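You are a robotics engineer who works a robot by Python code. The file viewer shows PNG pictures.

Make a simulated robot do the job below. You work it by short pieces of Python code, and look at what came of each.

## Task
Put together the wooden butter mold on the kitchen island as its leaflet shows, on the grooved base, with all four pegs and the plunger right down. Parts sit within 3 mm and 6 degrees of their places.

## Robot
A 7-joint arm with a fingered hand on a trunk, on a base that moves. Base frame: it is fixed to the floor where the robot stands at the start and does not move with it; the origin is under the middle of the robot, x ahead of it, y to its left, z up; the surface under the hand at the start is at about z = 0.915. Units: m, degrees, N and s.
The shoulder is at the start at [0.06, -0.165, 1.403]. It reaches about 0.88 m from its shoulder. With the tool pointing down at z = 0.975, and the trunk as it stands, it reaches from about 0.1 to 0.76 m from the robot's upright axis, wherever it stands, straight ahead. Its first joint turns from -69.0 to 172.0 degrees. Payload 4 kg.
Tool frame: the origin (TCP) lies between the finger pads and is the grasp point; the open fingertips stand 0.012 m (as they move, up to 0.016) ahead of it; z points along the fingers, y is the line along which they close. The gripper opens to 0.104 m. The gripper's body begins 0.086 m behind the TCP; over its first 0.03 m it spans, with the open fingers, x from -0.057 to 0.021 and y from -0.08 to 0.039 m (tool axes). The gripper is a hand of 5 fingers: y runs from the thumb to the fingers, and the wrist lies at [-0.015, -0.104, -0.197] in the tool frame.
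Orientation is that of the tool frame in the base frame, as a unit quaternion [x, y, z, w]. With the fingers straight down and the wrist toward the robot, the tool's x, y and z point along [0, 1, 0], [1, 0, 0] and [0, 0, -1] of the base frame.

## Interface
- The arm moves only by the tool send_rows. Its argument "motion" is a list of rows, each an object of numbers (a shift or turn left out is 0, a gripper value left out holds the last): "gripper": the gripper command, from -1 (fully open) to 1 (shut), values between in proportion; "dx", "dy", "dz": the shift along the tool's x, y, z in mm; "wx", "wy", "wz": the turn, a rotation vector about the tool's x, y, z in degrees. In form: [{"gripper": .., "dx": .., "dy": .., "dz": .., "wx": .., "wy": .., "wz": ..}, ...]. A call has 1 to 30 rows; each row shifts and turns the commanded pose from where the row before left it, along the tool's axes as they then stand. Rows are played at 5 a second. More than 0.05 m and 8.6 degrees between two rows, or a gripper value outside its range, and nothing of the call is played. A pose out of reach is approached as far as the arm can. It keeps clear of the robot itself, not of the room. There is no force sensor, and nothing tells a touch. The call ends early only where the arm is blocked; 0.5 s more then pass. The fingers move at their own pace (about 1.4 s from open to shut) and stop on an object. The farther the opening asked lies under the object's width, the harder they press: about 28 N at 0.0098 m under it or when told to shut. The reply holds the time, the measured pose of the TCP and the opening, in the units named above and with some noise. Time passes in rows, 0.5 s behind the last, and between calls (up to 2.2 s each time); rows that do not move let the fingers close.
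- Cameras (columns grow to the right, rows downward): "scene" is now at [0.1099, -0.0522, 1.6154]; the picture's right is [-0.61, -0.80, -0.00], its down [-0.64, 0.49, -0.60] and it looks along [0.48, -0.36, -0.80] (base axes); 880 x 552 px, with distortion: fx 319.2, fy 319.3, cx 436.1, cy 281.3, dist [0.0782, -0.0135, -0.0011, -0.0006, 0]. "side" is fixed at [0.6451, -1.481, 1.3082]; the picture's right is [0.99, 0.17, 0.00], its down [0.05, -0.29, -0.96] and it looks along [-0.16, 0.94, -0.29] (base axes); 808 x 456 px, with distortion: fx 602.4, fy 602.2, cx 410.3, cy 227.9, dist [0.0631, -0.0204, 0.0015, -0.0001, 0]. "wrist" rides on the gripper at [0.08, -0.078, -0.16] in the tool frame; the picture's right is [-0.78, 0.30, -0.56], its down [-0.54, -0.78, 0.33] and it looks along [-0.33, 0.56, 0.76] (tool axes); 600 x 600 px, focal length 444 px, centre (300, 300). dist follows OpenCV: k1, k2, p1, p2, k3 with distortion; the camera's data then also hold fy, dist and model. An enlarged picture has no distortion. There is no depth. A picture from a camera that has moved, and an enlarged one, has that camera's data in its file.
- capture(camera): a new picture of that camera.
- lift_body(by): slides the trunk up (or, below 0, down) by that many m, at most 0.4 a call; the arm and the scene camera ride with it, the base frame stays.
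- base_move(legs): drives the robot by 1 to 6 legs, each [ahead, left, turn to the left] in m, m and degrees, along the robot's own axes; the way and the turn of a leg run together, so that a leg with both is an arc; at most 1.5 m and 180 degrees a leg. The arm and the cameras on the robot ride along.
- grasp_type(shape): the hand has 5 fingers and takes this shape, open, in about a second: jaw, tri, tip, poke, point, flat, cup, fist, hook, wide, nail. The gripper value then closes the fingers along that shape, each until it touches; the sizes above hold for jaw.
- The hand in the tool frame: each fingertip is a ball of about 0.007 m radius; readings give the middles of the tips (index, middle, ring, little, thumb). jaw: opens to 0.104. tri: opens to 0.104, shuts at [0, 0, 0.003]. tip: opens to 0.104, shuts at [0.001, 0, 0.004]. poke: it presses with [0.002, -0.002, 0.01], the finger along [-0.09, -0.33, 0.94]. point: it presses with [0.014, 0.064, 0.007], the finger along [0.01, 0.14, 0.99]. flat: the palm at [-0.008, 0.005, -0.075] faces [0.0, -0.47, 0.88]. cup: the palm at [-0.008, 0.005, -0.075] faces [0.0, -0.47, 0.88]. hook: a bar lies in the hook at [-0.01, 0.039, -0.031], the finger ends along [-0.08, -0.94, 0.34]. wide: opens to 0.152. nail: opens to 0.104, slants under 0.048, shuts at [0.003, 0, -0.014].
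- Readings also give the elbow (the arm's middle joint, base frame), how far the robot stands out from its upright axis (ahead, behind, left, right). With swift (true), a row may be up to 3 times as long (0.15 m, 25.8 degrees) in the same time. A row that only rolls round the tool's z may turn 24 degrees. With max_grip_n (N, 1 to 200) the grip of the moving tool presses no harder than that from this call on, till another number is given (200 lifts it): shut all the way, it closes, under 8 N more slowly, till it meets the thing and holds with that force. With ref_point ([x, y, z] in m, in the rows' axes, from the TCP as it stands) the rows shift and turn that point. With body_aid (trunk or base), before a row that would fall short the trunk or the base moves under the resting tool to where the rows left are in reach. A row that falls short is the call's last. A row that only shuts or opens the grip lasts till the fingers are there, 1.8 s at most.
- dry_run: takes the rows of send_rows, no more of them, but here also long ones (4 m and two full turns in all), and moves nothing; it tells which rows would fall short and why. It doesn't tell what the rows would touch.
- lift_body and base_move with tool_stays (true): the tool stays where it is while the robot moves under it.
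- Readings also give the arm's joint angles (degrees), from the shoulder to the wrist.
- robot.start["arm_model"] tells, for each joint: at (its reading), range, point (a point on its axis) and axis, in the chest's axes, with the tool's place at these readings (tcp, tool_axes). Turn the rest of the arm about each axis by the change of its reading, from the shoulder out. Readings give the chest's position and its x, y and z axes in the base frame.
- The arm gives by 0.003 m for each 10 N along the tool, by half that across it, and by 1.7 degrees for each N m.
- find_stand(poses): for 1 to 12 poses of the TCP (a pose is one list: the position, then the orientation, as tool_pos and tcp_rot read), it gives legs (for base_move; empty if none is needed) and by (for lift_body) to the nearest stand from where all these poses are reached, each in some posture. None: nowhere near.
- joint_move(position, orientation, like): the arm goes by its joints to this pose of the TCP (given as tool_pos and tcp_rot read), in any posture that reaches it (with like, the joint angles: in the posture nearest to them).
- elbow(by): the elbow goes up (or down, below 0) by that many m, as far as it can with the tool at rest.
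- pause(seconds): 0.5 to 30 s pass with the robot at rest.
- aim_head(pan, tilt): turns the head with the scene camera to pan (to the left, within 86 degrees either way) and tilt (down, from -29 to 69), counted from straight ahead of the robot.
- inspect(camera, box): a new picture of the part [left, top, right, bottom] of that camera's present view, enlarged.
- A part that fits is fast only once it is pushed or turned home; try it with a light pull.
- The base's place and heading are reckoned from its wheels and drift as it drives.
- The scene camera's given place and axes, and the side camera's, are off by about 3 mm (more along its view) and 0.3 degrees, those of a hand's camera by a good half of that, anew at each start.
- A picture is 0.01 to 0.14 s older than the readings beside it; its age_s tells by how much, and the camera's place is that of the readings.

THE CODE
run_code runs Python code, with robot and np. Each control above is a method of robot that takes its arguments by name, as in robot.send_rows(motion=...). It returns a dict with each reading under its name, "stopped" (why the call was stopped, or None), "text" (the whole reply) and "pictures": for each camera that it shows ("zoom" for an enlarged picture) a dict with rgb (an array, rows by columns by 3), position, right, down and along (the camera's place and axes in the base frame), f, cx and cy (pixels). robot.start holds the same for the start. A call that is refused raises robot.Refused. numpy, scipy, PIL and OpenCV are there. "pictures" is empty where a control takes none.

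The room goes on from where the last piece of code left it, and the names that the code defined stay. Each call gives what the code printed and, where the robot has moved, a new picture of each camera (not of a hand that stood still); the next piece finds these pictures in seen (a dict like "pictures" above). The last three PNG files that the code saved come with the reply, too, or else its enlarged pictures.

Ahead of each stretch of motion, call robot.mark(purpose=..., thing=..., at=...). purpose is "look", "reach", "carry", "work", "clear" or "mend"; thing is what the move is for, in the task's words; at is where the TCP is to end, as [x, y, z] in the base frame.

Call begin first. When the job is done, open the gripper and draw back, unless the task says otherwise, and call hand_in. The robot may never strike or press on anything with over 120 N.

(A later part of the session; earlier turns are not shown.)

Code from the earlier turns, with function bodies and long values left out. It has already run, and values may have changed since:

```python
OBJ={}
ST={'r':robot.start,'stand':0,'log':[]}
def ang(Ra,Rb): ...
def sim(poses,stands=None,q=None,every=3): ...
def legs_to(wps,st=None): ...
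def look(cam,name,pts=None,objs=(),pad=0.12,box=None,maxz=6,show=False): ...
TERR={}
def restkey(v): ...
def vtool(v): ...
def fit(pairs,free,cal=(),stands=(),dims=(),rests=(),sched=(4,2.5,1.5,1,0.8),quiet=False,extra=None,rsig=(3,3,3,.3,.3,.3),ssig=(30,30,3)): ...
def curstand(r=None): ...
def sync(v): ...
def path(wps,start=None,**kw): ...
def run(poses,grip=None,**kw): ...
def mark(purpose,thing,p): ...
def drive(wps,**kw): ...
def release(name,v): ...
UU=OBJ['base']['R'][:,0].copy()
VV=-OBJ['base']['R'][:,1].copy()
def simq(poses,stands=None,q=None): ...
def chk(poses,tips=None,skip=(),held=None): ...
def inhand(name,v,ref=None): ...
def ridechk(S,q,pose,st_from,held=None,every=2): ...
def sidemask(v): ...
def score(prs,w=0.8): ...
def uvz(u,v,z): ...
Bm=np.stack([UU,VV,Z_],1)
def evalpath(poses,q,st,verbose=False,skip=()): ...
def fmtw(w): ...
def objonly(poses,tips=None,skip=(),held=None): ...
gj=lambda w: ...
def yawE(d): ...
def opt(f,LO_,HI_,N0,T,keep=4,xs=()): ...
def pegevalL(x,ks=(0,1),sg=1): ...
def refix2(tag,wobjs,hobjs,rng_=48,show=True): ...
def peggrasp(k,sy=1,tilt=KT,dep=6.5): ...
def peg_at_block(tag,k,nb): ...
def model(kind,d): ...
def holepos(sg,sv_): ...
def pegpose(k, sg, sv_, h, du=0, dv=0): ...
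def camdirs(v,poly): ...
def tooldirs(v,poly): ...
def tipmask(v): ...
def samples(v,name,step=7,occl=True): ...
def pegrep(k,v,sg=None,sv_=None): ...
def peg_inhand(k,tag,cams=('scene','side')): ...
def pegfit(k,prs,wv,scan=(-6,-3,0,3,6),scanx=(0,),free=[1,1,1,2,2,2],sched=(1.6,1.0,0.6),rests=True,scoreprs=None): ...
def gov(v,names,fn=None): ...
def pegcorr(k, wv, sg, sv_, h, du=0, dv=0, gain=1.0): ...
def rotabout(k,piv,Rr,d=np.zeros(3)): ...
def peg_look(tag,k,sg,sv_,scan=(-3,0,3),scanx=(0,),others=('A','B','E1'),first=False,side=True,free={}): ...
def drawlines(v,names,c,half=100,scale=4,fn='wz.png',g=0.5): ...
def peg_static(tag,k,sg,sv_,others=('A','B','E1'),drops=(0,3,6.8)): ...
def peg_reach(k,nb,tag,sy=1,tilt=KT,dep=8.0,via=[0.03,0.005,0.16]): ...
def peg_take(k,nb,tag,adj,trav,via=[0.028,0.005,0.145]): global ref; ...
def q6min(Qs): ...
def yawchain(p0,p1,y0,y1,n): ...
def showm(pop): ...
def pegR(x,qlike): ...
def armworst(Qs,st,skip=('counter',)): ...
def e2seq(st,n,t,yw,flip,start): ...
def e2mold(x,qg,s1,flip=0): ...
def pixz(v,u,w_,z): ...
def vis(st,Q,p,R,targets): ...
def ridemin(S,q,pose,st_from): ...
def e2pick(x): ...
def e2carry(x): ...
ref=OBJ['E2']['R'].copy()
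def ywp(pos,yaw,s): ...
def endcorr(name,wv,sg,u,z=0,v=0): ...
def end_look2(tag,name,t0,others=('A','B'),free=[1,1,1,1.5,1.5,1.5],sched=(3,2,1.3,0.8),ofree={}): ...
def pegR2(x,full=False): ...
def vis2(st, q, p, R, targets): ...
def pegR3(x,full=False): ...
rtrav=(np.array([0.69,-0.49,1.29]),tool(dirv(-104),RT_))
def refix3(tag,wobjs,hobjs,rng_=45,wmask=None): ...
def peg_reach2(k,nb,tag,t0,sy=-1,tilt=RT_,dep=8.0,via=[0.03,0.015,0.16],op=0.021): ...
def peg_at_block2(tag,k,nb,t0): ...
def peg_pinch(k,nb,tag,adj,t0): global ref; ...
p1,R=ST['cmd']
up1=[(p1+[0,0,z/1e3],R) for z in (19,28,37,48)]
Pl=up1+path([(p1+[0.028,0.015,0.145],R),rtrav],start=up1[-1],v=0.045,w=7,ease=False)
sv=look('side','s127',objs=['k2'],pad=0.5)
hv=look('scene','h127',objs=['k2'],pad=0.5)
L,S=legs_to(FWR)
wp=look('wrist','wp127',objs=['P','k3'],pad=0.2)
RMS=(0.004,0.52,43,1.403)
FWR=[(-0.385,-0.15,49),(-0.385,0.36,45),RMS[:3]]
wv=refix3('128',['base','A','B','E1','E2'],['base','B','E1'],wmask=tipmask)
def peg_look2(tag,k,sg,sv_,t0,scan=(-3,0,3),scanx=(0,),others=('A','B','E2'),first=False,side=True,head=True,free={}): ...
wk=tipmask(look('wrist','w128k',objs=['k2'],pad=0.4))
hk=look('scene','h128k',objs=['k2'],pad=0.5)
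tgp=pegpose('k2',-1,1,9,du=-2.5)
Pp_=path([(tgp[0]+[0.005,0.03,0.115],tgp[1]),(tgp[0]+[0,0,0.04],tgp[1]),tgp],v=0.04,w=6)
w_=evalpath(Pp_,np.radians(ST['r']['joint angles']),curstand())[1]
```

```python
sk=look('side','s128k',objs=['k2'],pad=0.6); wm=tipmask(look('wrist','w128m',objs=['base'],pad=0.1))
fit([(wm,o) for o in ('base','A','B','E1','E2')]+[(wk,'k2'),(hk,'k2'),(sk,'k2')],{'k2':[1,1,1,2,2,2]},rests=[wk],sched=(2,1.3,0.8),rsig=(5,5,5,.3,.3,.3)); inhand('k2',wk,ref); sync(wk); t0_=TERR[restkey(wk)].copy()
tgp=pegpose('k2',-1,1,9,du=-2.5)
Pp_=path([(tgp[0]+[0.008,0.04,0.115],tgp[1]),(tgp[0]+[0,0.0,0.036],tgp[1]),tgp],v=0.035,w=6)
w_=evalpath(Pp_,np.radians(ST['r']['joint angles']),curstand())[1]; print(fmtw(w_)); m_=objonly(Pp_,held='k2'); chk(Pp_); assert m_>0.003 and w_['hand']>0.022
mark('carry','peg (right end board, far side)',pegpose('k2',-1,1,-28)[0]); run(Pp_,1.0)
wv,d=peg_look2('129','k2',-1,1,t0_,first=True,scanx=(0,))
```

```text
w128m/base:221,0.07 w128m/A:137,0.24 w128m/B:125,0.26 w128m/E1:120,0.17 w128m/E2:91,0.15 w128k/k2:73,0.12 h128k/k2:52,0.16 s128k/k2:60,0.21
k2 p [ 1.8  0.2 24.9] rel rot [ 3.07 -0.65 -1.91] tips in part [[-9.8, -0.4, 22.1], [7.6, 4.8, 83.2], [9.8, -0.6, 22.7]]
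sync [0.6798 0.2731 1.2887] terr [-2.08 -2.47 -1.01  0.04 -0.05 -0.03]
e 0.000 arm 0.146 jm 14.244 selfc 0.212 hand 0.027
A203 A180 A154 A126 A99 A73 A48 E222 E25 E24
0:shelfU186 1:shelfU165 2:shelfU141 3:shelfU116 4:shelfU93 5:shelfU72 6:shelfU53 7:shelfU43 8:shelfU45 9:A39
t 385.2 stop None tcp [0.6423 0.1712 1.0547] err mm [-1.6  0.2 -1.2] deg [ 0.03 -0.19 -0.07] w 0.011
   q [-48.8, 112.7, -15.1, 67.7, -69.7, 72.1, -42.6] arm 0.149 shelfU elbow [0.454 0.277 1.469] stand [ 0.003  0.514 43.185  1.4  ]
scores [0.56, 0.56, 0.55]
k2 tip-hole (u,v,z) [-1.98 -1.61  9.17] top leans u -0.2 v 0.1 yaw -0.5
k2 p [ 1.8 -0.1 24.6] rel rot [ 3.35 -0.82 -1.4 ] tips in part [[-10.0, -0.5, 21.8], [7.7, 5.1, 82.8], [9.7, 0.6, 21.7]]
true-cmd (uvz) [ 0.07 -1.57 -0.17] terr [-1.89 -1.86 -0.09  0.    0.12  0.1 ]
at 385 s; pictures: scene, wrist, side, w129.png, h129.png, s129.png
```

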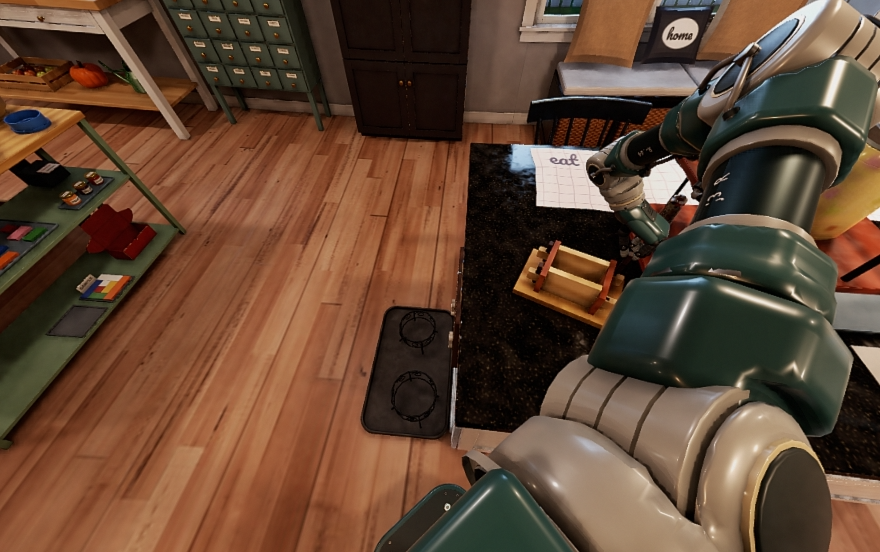

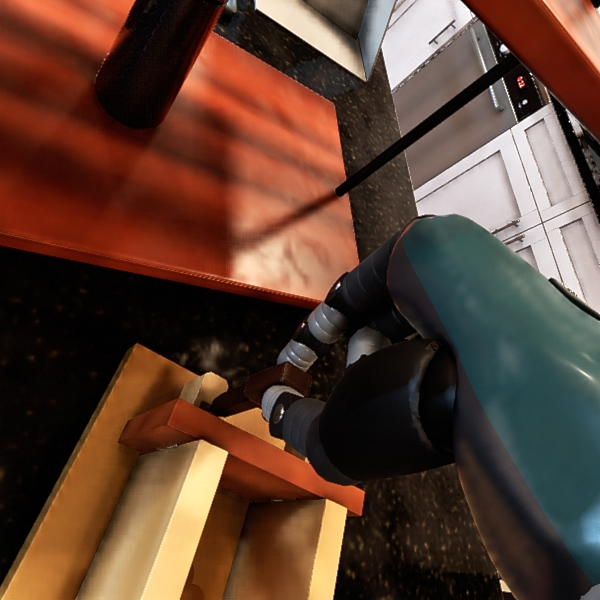

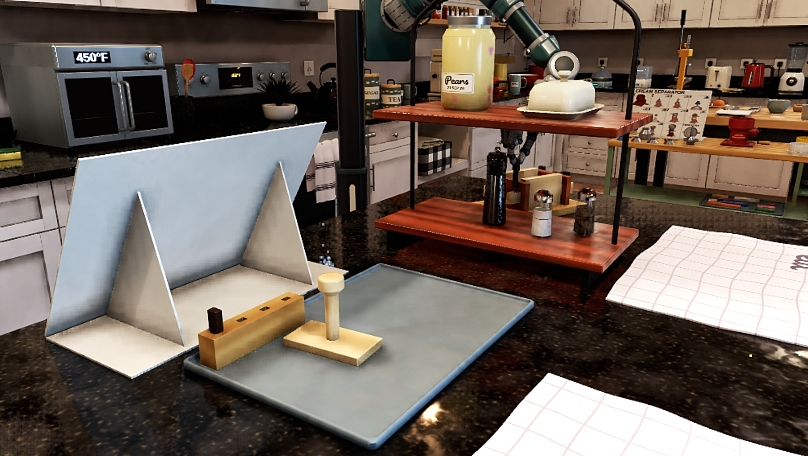

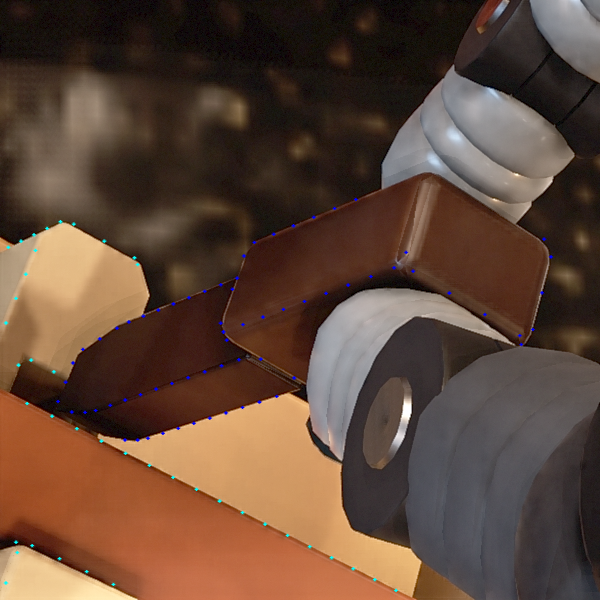

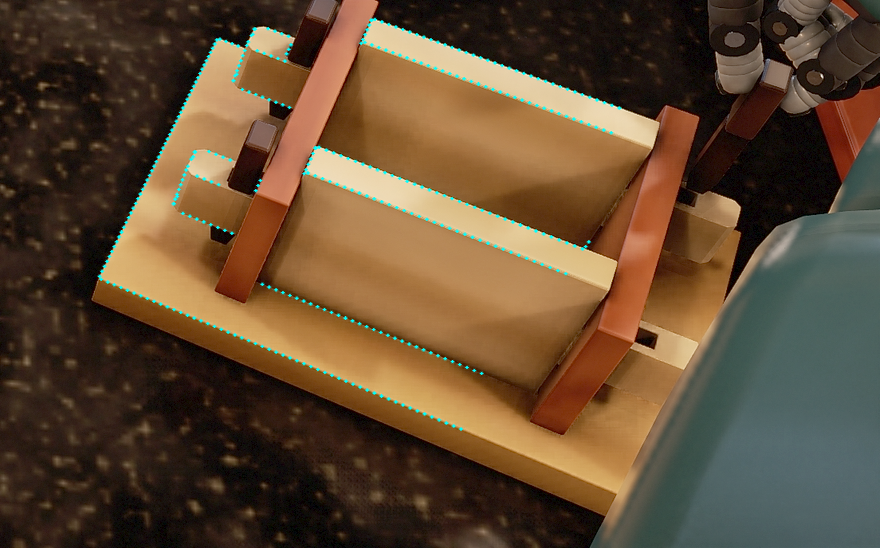

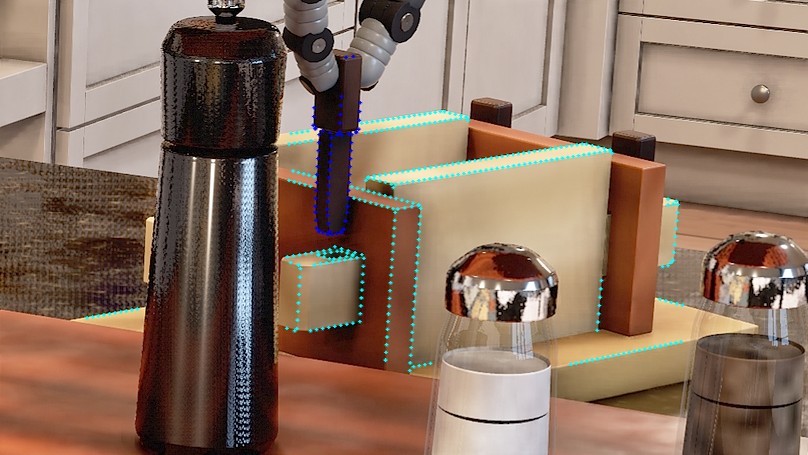

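```python
def slim(v,dr=0.024): v.arm=(v.arm[0],v.arm[1]-dr); return v
def peg_look2(tag,k,sg,sv_,t0,scan=(-3,0,3),scanx=(0,),others=('A','B','E2'),first=False,side=True,head=True,free={}):
    H,_=holepos(sg,sv_)
    wv=tipmask(look('wrist','w'+tag,objs=[k],pts=[H+sg*0.02*UU],pad=0.2)); wb=tipmask(look('wrist','wb'+tag,box=[0,200,400,600])); hb=slim(look('scene','hb'+tag,objs=['base',k]))
    hv=slim(look('scene','h'+tag,objs=[k],pts=[H+sg*0.025*UU-[0,0,0.03],H-sg*0.03*UU],pad=0.2)); sv=sidemask(look('side','s'+tag,objs=[k,'base'])); vs=[wb,hb,hv,sv]
    TERR[restkey(wv)]=np.array(t0,float)
    prs=[(v,o) for v in vs+[wv] for o in ('base',*others)]+[(hb,'E1')]
    fit(prs,free,rests=[wv],stands=[ST['stand']],sched=(5,3.5,2.5,1.5,0.9) if first else (3,2,1.3,0.8),ssig=(1,1,0.1),rsig=(6,6,6,.5,.5,.5),quiet=True)
    pegfit(k,[(wv,k)]+([(hv,k)] if head else [])+([(sv,k)] if side else []),wv,scan=scan,scanx=scanx,rests=False)
    d=pegrep(k,wv,sg,sv_); inhand(k,wv,ref); print('true-cmd (uvz)',((vtool(wv)[0]-ST['cmd'][0])@Bm*1e3).round(2),'terr',TERR[restkey(wv)].round(2))
    for v in [wv,hv,sv]: gov(v,[k,'base',*others])
    return wv,d
wv,d=peg_look2('129b','k2',-1,1,TERR[restkey(wv)].copy())
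```

```text
scores [0.47, 0.47, 0.47]
k2 tip-hole (u,v,z) [-2.1  -1.46  9.23] top leans u -0.1 v -0.1 yaw -1.0
k2 p [ 1.8 -0.1 24.5] rel rot [ 3.22 -0.64 -0.9 ] tips in part [[-10.0, -0.6, 21.7], [7.4, 4.9, 82.8], [9.7, 0.6, 21.7]]
true-cmd (uvz) [ 0.07 -1.55 -0.14] terr [-1.87 -2.18 -0.07  0.01  0.12  0.12]
at 385 s; pictures: w129b.png, h129b.png, s129b.png
```

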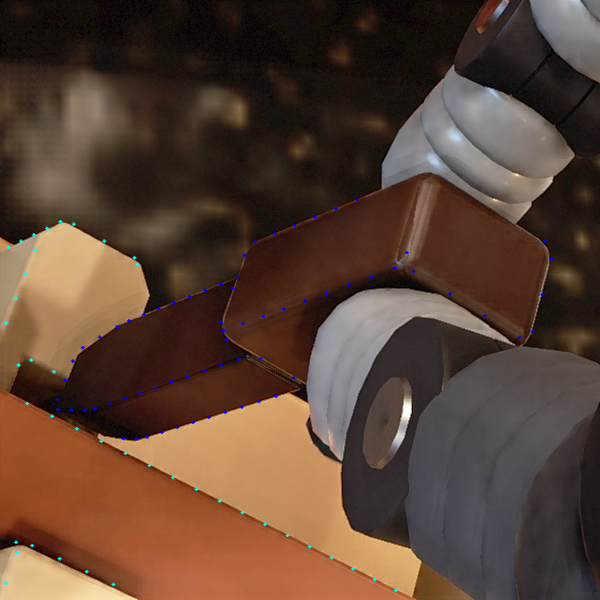

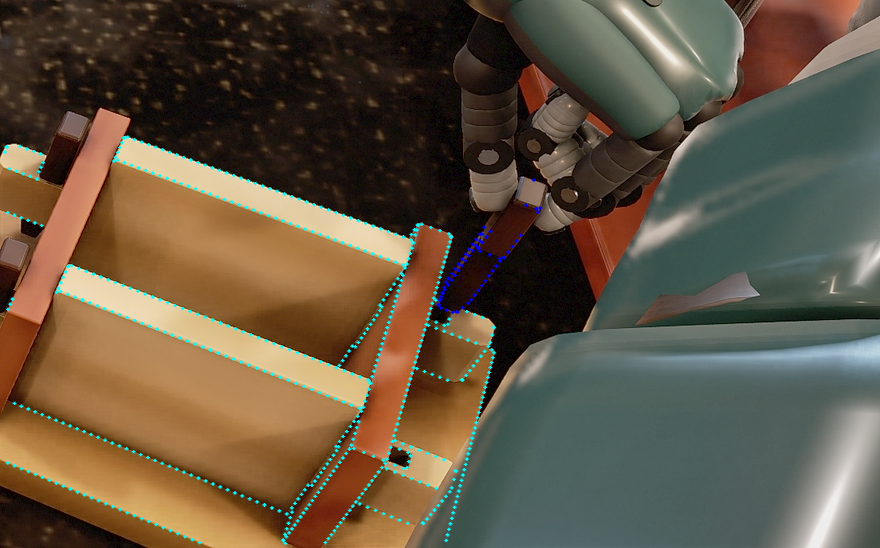

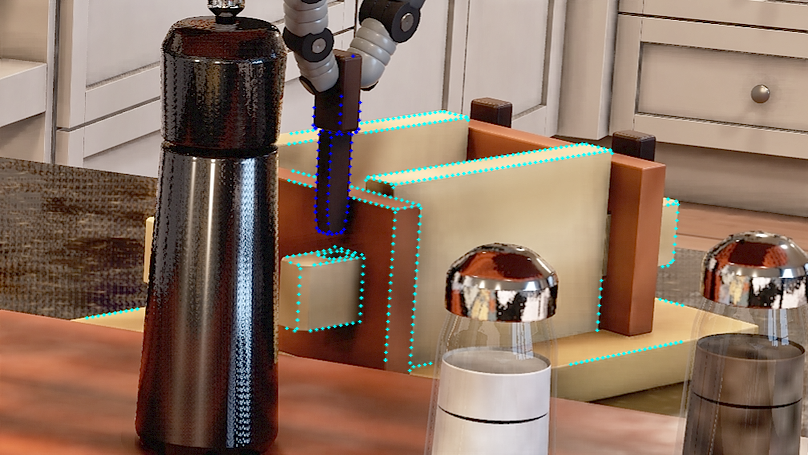

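```python
pc=pegcorr('k2',wv,-1,1,2.0,du=-0.2,dv=-0.1)
print('move uvz',((pc[0]-ST['cmd'][0])@Bm*1e3).round(2),'rot',ang(pc[1],ST['cmd'][1]))
run(path([pc],v=0.004,w=1.2),1.0)
wv,d=peg_look2('130','k2',-1,1,TERR[restkey(wv)].copy())
```

```text
move uvz [ 1.99  1.41 -7.23] rot 0.9897542131037462
t 386.2 stop None tcp [0.6458 0.1715 1.0472] err mm [-0.1 -0.7 -1.4] deg [ 0.08 -0.17  0.04] w 0.011
   q [-51.4, 112.6, -13.1, 67.1, -69.9, 71.5, -43.0] arm 0.149 shelfU elbow [0.456 0.28  1.464] stand [ 0.004  0.515 43.139  1.4  ]
scores [0.41, 0.42, 0.41]
k2 tip-hole (u,v,z) [-0.7  -0.71  2.35] top leans u 0.2 v 0.2 yaw -0.4
k2 p [ 1.8 -0.2 24.4] rel rot [ 3.07 -0.72 -0.5 ] tips in part [[-10.2, -0.7, 21.5], [7.0, 5.0, 82.7], [9.5, 0.6, 21.5]]
true-cmd (uvz) [-0.36 -1.94  0.06] terr [-3.8  -1.37  0.37 -0.03  0.23 -0.03]
at 386 s; pictures: scene, wrist, side, w130.png, h130.png, s130.png
```

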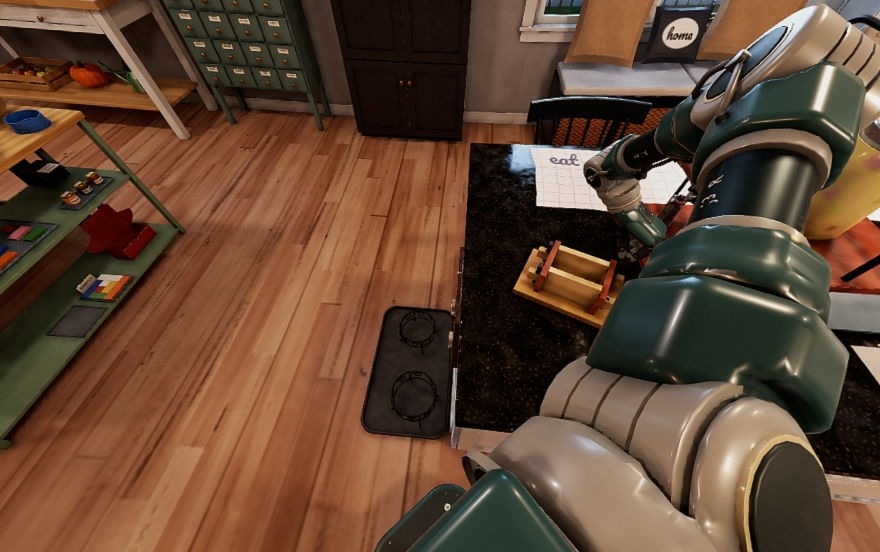

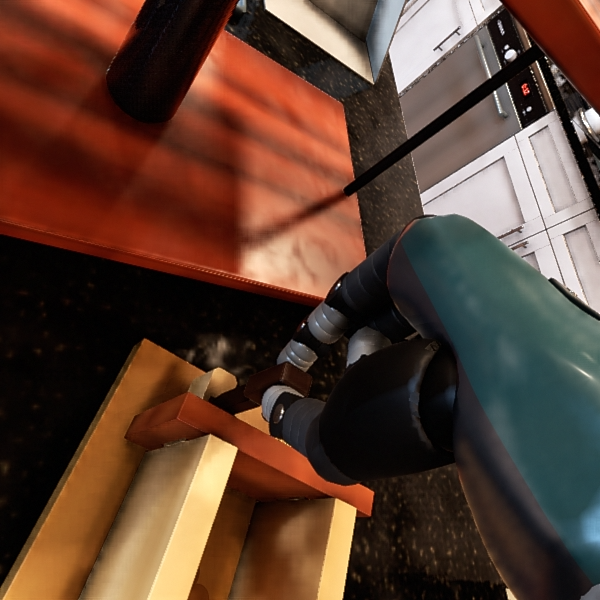

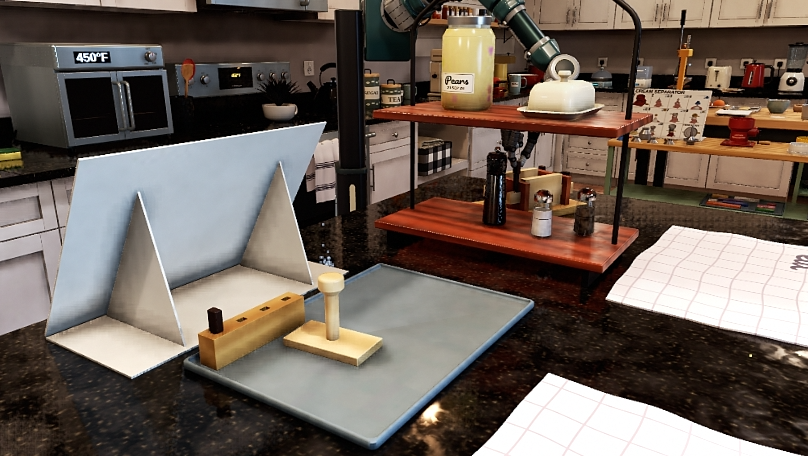

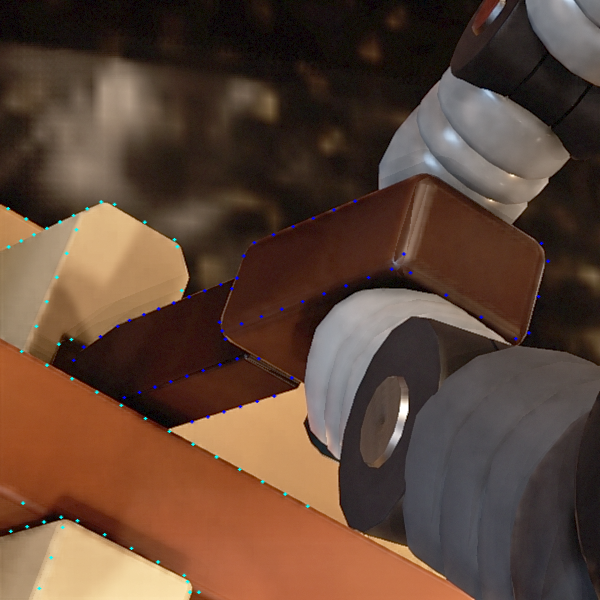

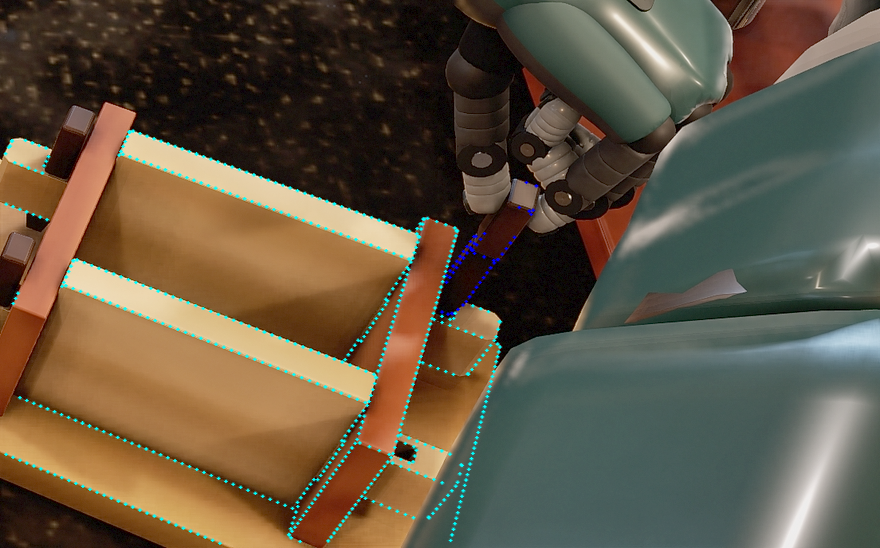

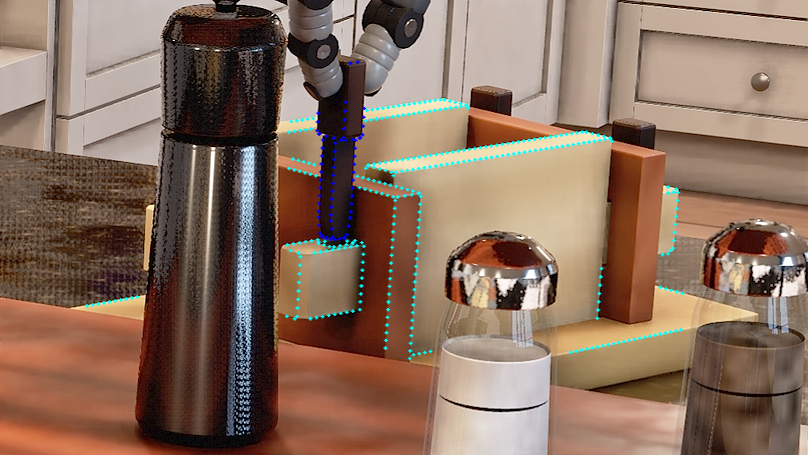

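```python
p,R=ST['cmd']; dl=0.0004*UU+0.00065*VV
mark('work','peg (right end board, far side)',p-[0,0,0.030])
run([(p+dl-[0,0,z/1e3],R) for z in (0.4,1.5,3.2,4.8)],1.0)
wv,d=peg_look2('131','k2',-1,1,TERR[restkey(wv)].copy())
```

```text
t 387.4 stop None tcp [0.6473 0.1723 1.0438] err mm [ 0.6 -0.  -0. ] deg [ 0.13 -0.16 -0.01] w 0.011
   q [-53.6, 112.5, -11.4, 66.2, -69.7, 71.3, -43.3] arm 0.148 shelfU elbow [0.458 0.282 1.46 ] stand [ 0.004  0.515 43.123  1.4  ]
scores [0.4, 0.41, 0.41]
k2 tip-hole (u,v,z) [-0.51  0.66 -2.46] top leans u 0.4 v 0.2 yaw -0.7
k2 p [ 1.8 -0.2 24.4] rel rot [ 2.91 -0.77 -0.17] tips in part [[-10.3, -0.7, 21.5], [6.7, 5.1, 82.7], [9.4, 0.8, 21.5]]
true-cmd (uvz) [-0.52 -1.24  0.02] terr [-3.88 -2.42 -1.04 -0.04  0.21  0.06]
at 387 s; pictures: scene, wrist, side, w131.png, h131.png, s131.png
```

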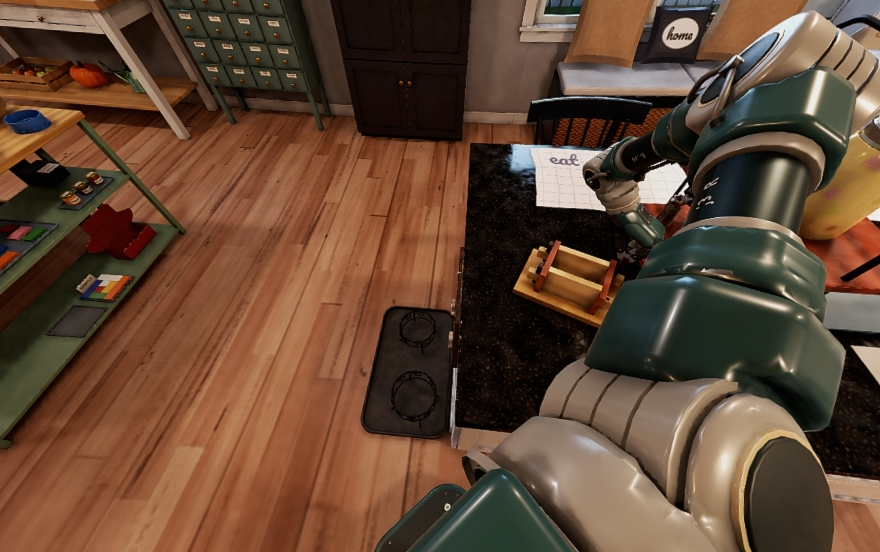

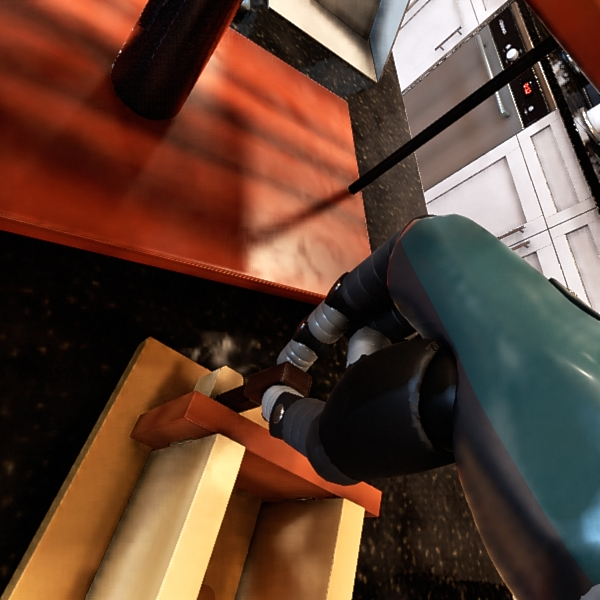

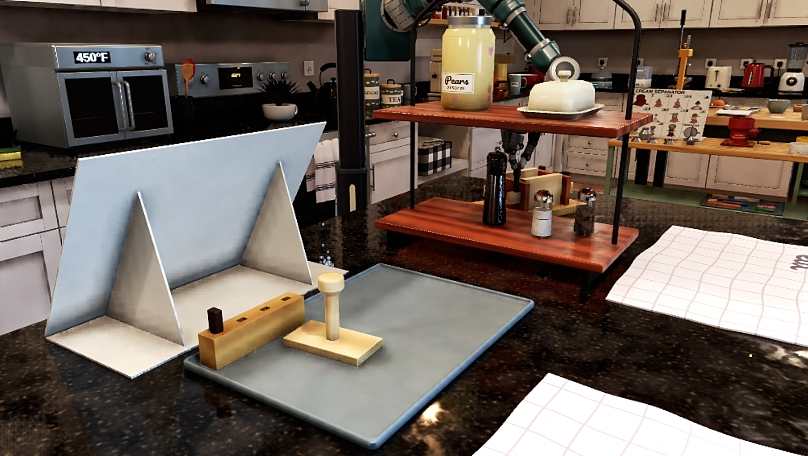

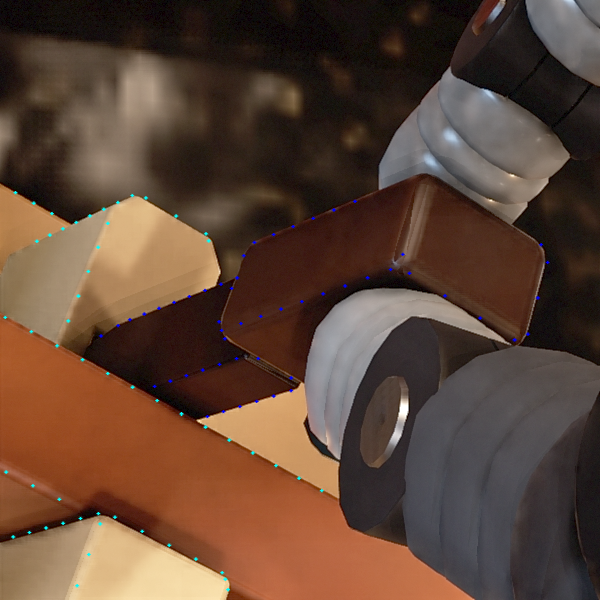

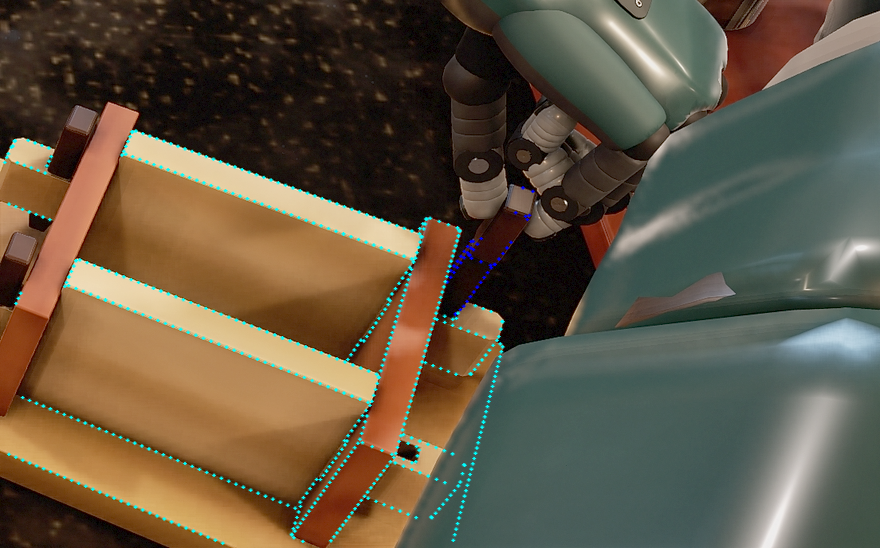

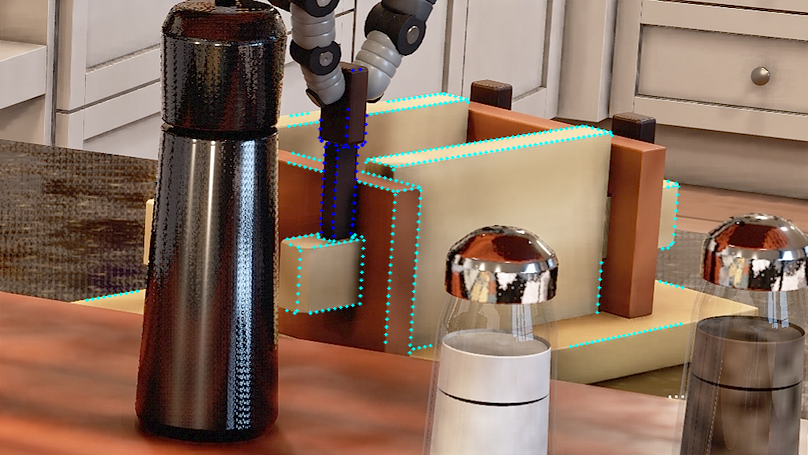

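```python
p,R=ST['cmd']; dl=0.0002*UU-0.0005*VV
run([(p+dl-[0,0,z/1e3],R) for z in (2,6,10,13.5)],1.0)
wv,d=peg_look2('132','k2',-1,1,TERR[restkey(wv)].copy())
```

```text
t 388.5 stop None tcp [0.6452 0.1745 1.0288] err mm [-1.1  1.8 -1.6] deg [ 0.06 -0.2  -0.09] w 0.011
   q [-58.3, 112.3, -8.3, 65.1, -69.2, 70.0, -42.9] arm 0.145 shelfU elbow [0.461 0.285 1.45 ] stand [ 0.004  0.515 43.115  1.4  ]
scores [0.31, 0.32, 0.3]
k2 tip-hole (u,v,z) [ -0.73  -0.29 -16.58] top leans u 0.7 v 0.2 yaw -0.6
k2 p [ 2.1 -0.5 24.1] rel rot [ 2.63 -0.81 -0.29] tips in part [[-10.6, -0.4, 21.2], [6.0, 5.5, 82.5], [9.0, 1.0, 21.4]]
true-cmd (uvz) [-0.98 -2.03 -0.8 ] terr [-3.21 -4.44 -0.35 -0.05  0.17  0.12]
at 389 s; pictures: scene, wrist, side, w132.png, h132.png, s132.png
```

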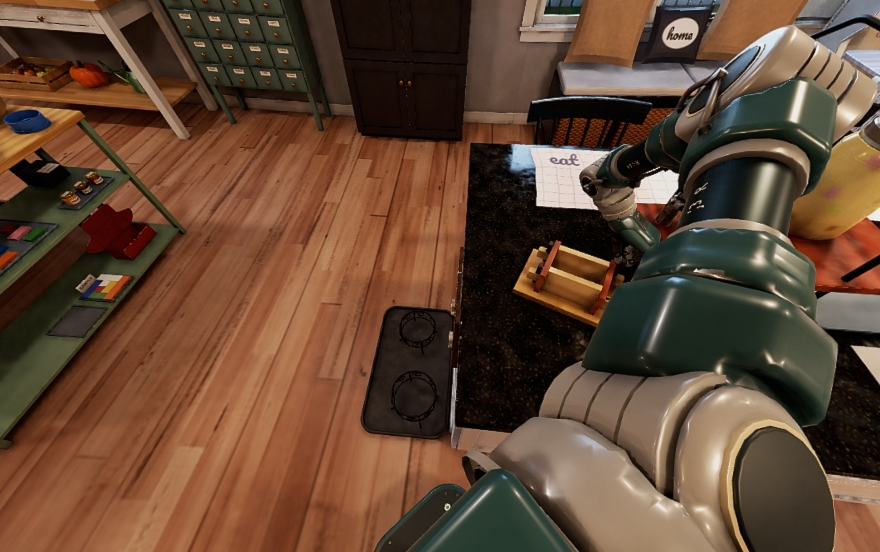

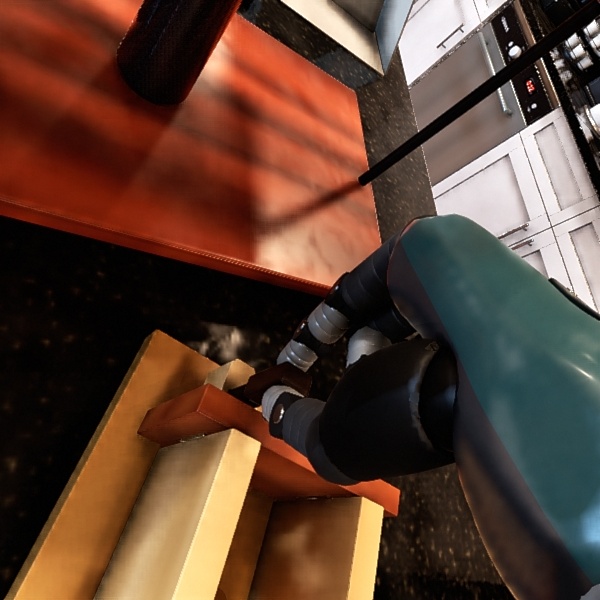

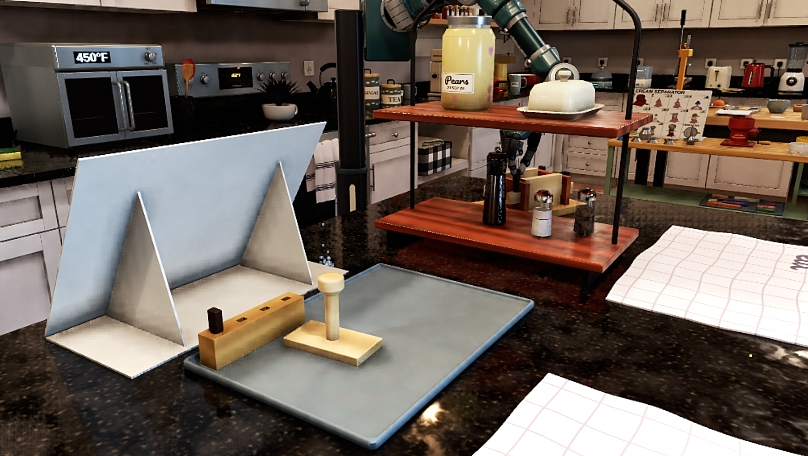

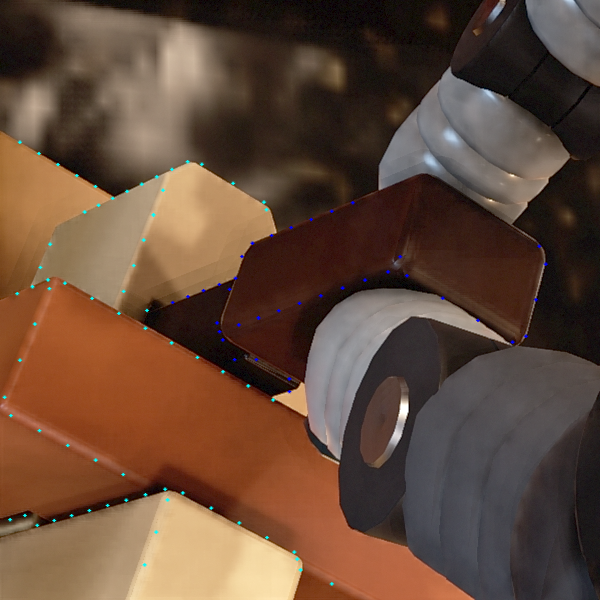

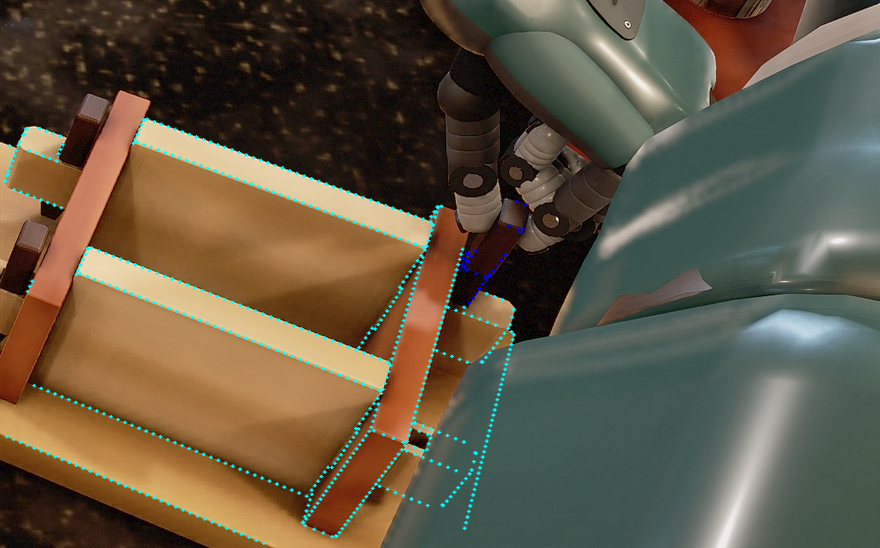

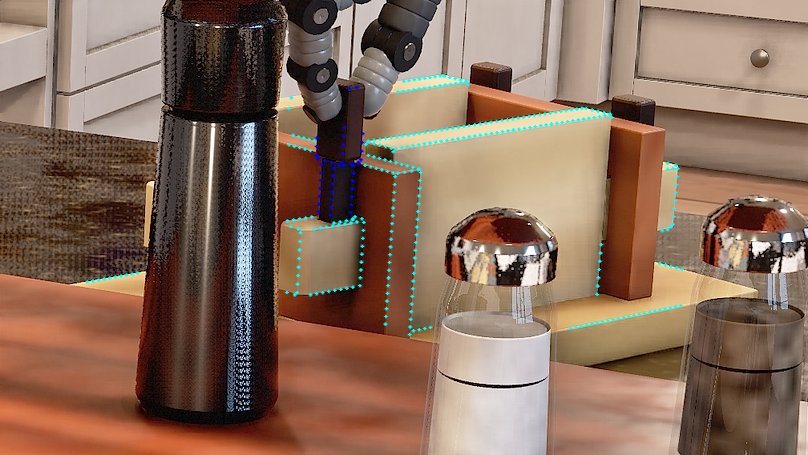

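```python
p,R=ST['cmd']; dl=0.0002*UU+0.0002*VV
run([(p+dl-[0,0,z/1e3],R) for z in (3,7,10,11.5)],1.0)
wv,d=peg_look2('133','k2',-1,1,TERR[restkey(wv)].copy())
```

```text
t 389.8 stop None tcp [0.6458 0.1723 1.0187] err mm [-0.7 -0.5 -0.1] deg [ 0.07 -0.13 -0.06] w 0.011
   q [-62.9, 112.4, -5.2, 63.5, -68.3, 69.1, -43.2] arm 0.143 shelfU elbow [0.465 0.289 1.441] stand [ 0.004  0.515 43.11   1.4  ]
scores [0.3, 0.33, 0.26]
k2 tip-hole (u,v,z) [ -1.23   0.36 -27.65] top leans u 1.0 v 0.5 yaw -0.5
k2 p [ 1.9 -0.3 24.1] rel rot [ 2.19 -1.1  -0.34] tips in part [[-10.6, -0.4, 21.1], [5.6, 5.7, 82.5], [9.0, 0.9, 21.4]]
true-cmd (uvz) [-1.26 -1.17 -0.42] terr [-2.78 -2.59 -1.38  0.01  0.09  0.15]
at 390 s; pictures: scene, wrist, side, w133.png, h133.png, s133.png
```

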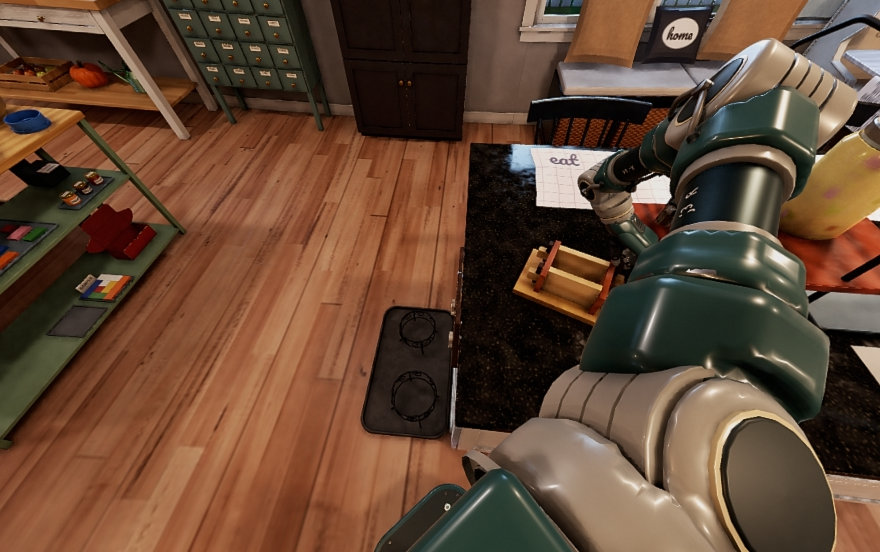

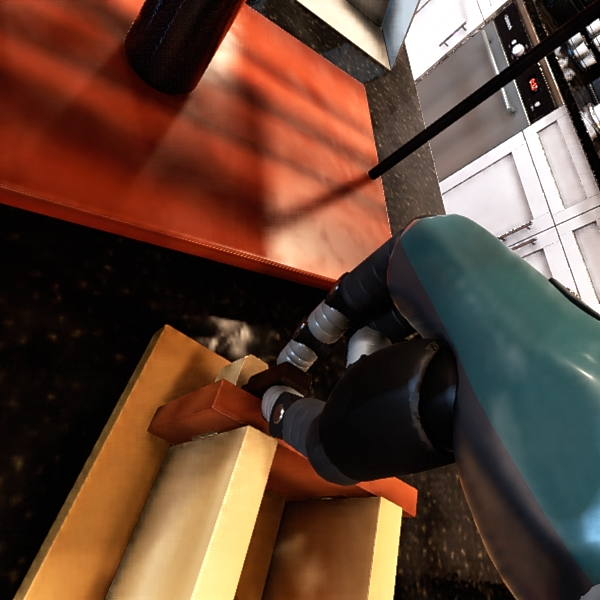

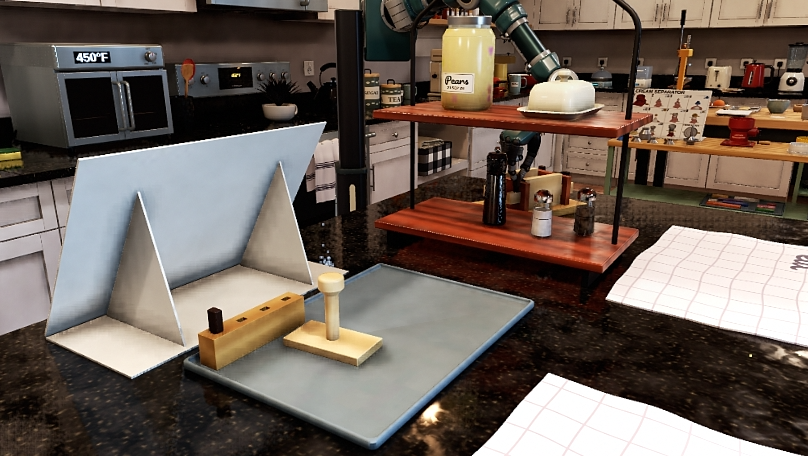

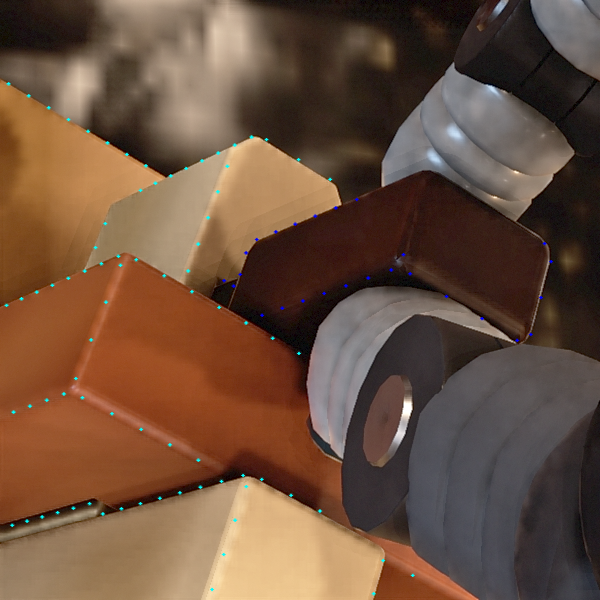

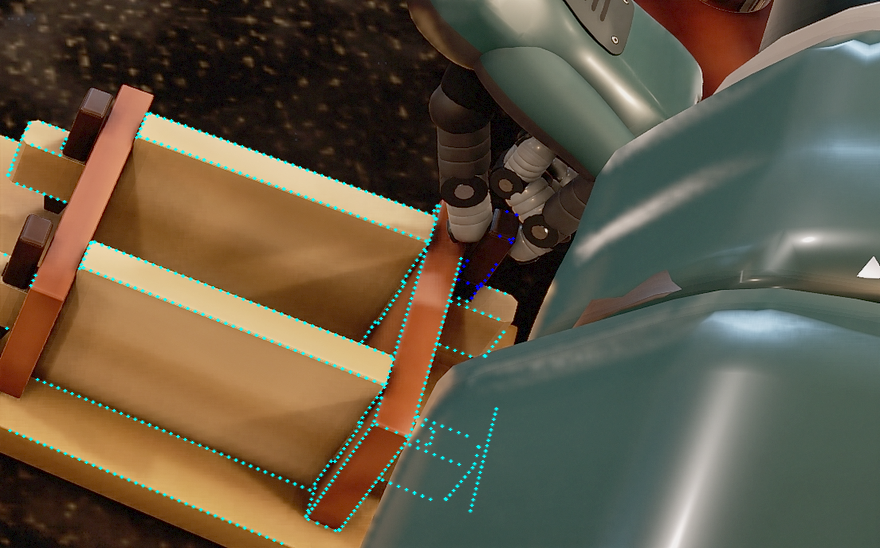

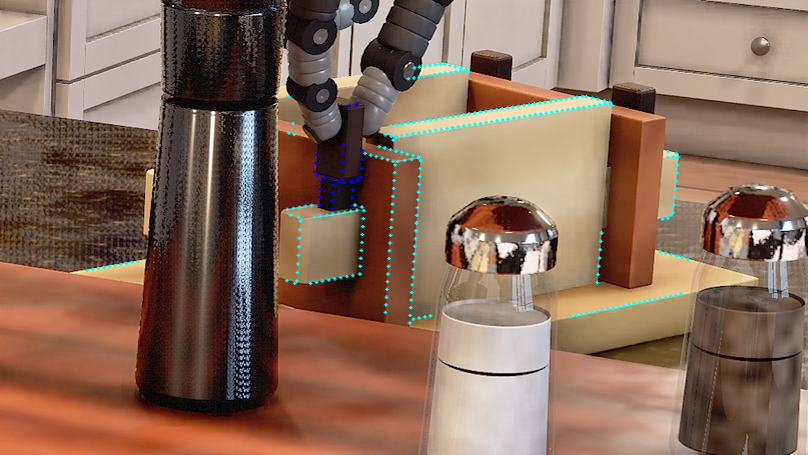

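```python
def peg_static2(tag,k,sg,sv_,t0,others=('A','B','E2'),drops=(0,5,12),side=True):
    H,_=holepos(sg,sv_)
    wv=look('wrist','w'+tag,objs=[k],pad=0.5); wb=look('wrist','wb'+tag,box=[0,200,400,600]); hv=slim(look('scene','h'+tag,objs=['base',k]),0.015); sv=sidemask(look('side','s'+tag,objs=[k,'base'])); vs=[wb,hv,sv]; TERR[restkey(wv)]=np.array(t0,float)
    fit([(v,o) for v in vs+[wv] for o in ('base',*others)],{},rests=[wv],stands=[ST['stand']],sched=(3,2,1.3,0.8),ssig=(1,1,0.1),rsig=(6,6,6,.5,.5,.5),quiet=True)
    o=OBJ[k];p0,R0=o['p'].copy(),o['R'].copy();res=[]; prs=[(v,k) for v in (wv,hv,sv)]
    for dz in drops:
        o['p'],o['R']=p0-[0,0,dz/1e3],R0.copy(); fit(prs,{k:[.7,.7,1.5,1.5,1.5,2]},sched=(1.6,1,0.6),quiet=True); res.append((score(prs),o['p'].copy(),o['R'].copy()))
    b=max(res,key=lambda a:a[0]); o['p'],o['R']=b[1:]; print('scores',[round(float(a[0]),2) for a in res]); pegrep(k,wv,sg,sv_); print('head bottom over tenon %.1f'%((o['p']-H)[2]*1e3))
    for v in (wv,hv,sv): gov(v,[k,'base',*others])
    return wv
release('k2',wv); t0_=TERR[restkey(wv)].copy()
p,R=ST['cmd']; mark('clear','peg (right end board, far side)',p)
run([(p,R)],gj(0.0165))
wv=peg_static2('134','k2',-1,1,t0_,drops=(0,6,12.1))
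```

```text
t 390.5 stop None tcp [0.6453 0.1727 1.0183] err mm [-1.3 -0.1 -0.6] deg [ 0.07 -0.14 -0.04] w 0.0148
   q [-62.8, 112.4, -5.3, 63.6, -68.4, 69.0, -43.1] arm 0.143 shelfU elbow [0.465 0.289 1.441] stand [ 0.004  0.515 43.095  1.4  ]
scores [0.33, 0.15, 0.12]
k2 tip-hole (u,v,z) [ -1.15  -0.18 -27.88] top leans u 1.0 v 0.4 yaw -0.3
head bottom over tenon 11.8
at 391 s; pictures: scene, wrist, side, w134.png, h134.png, s134.png
```

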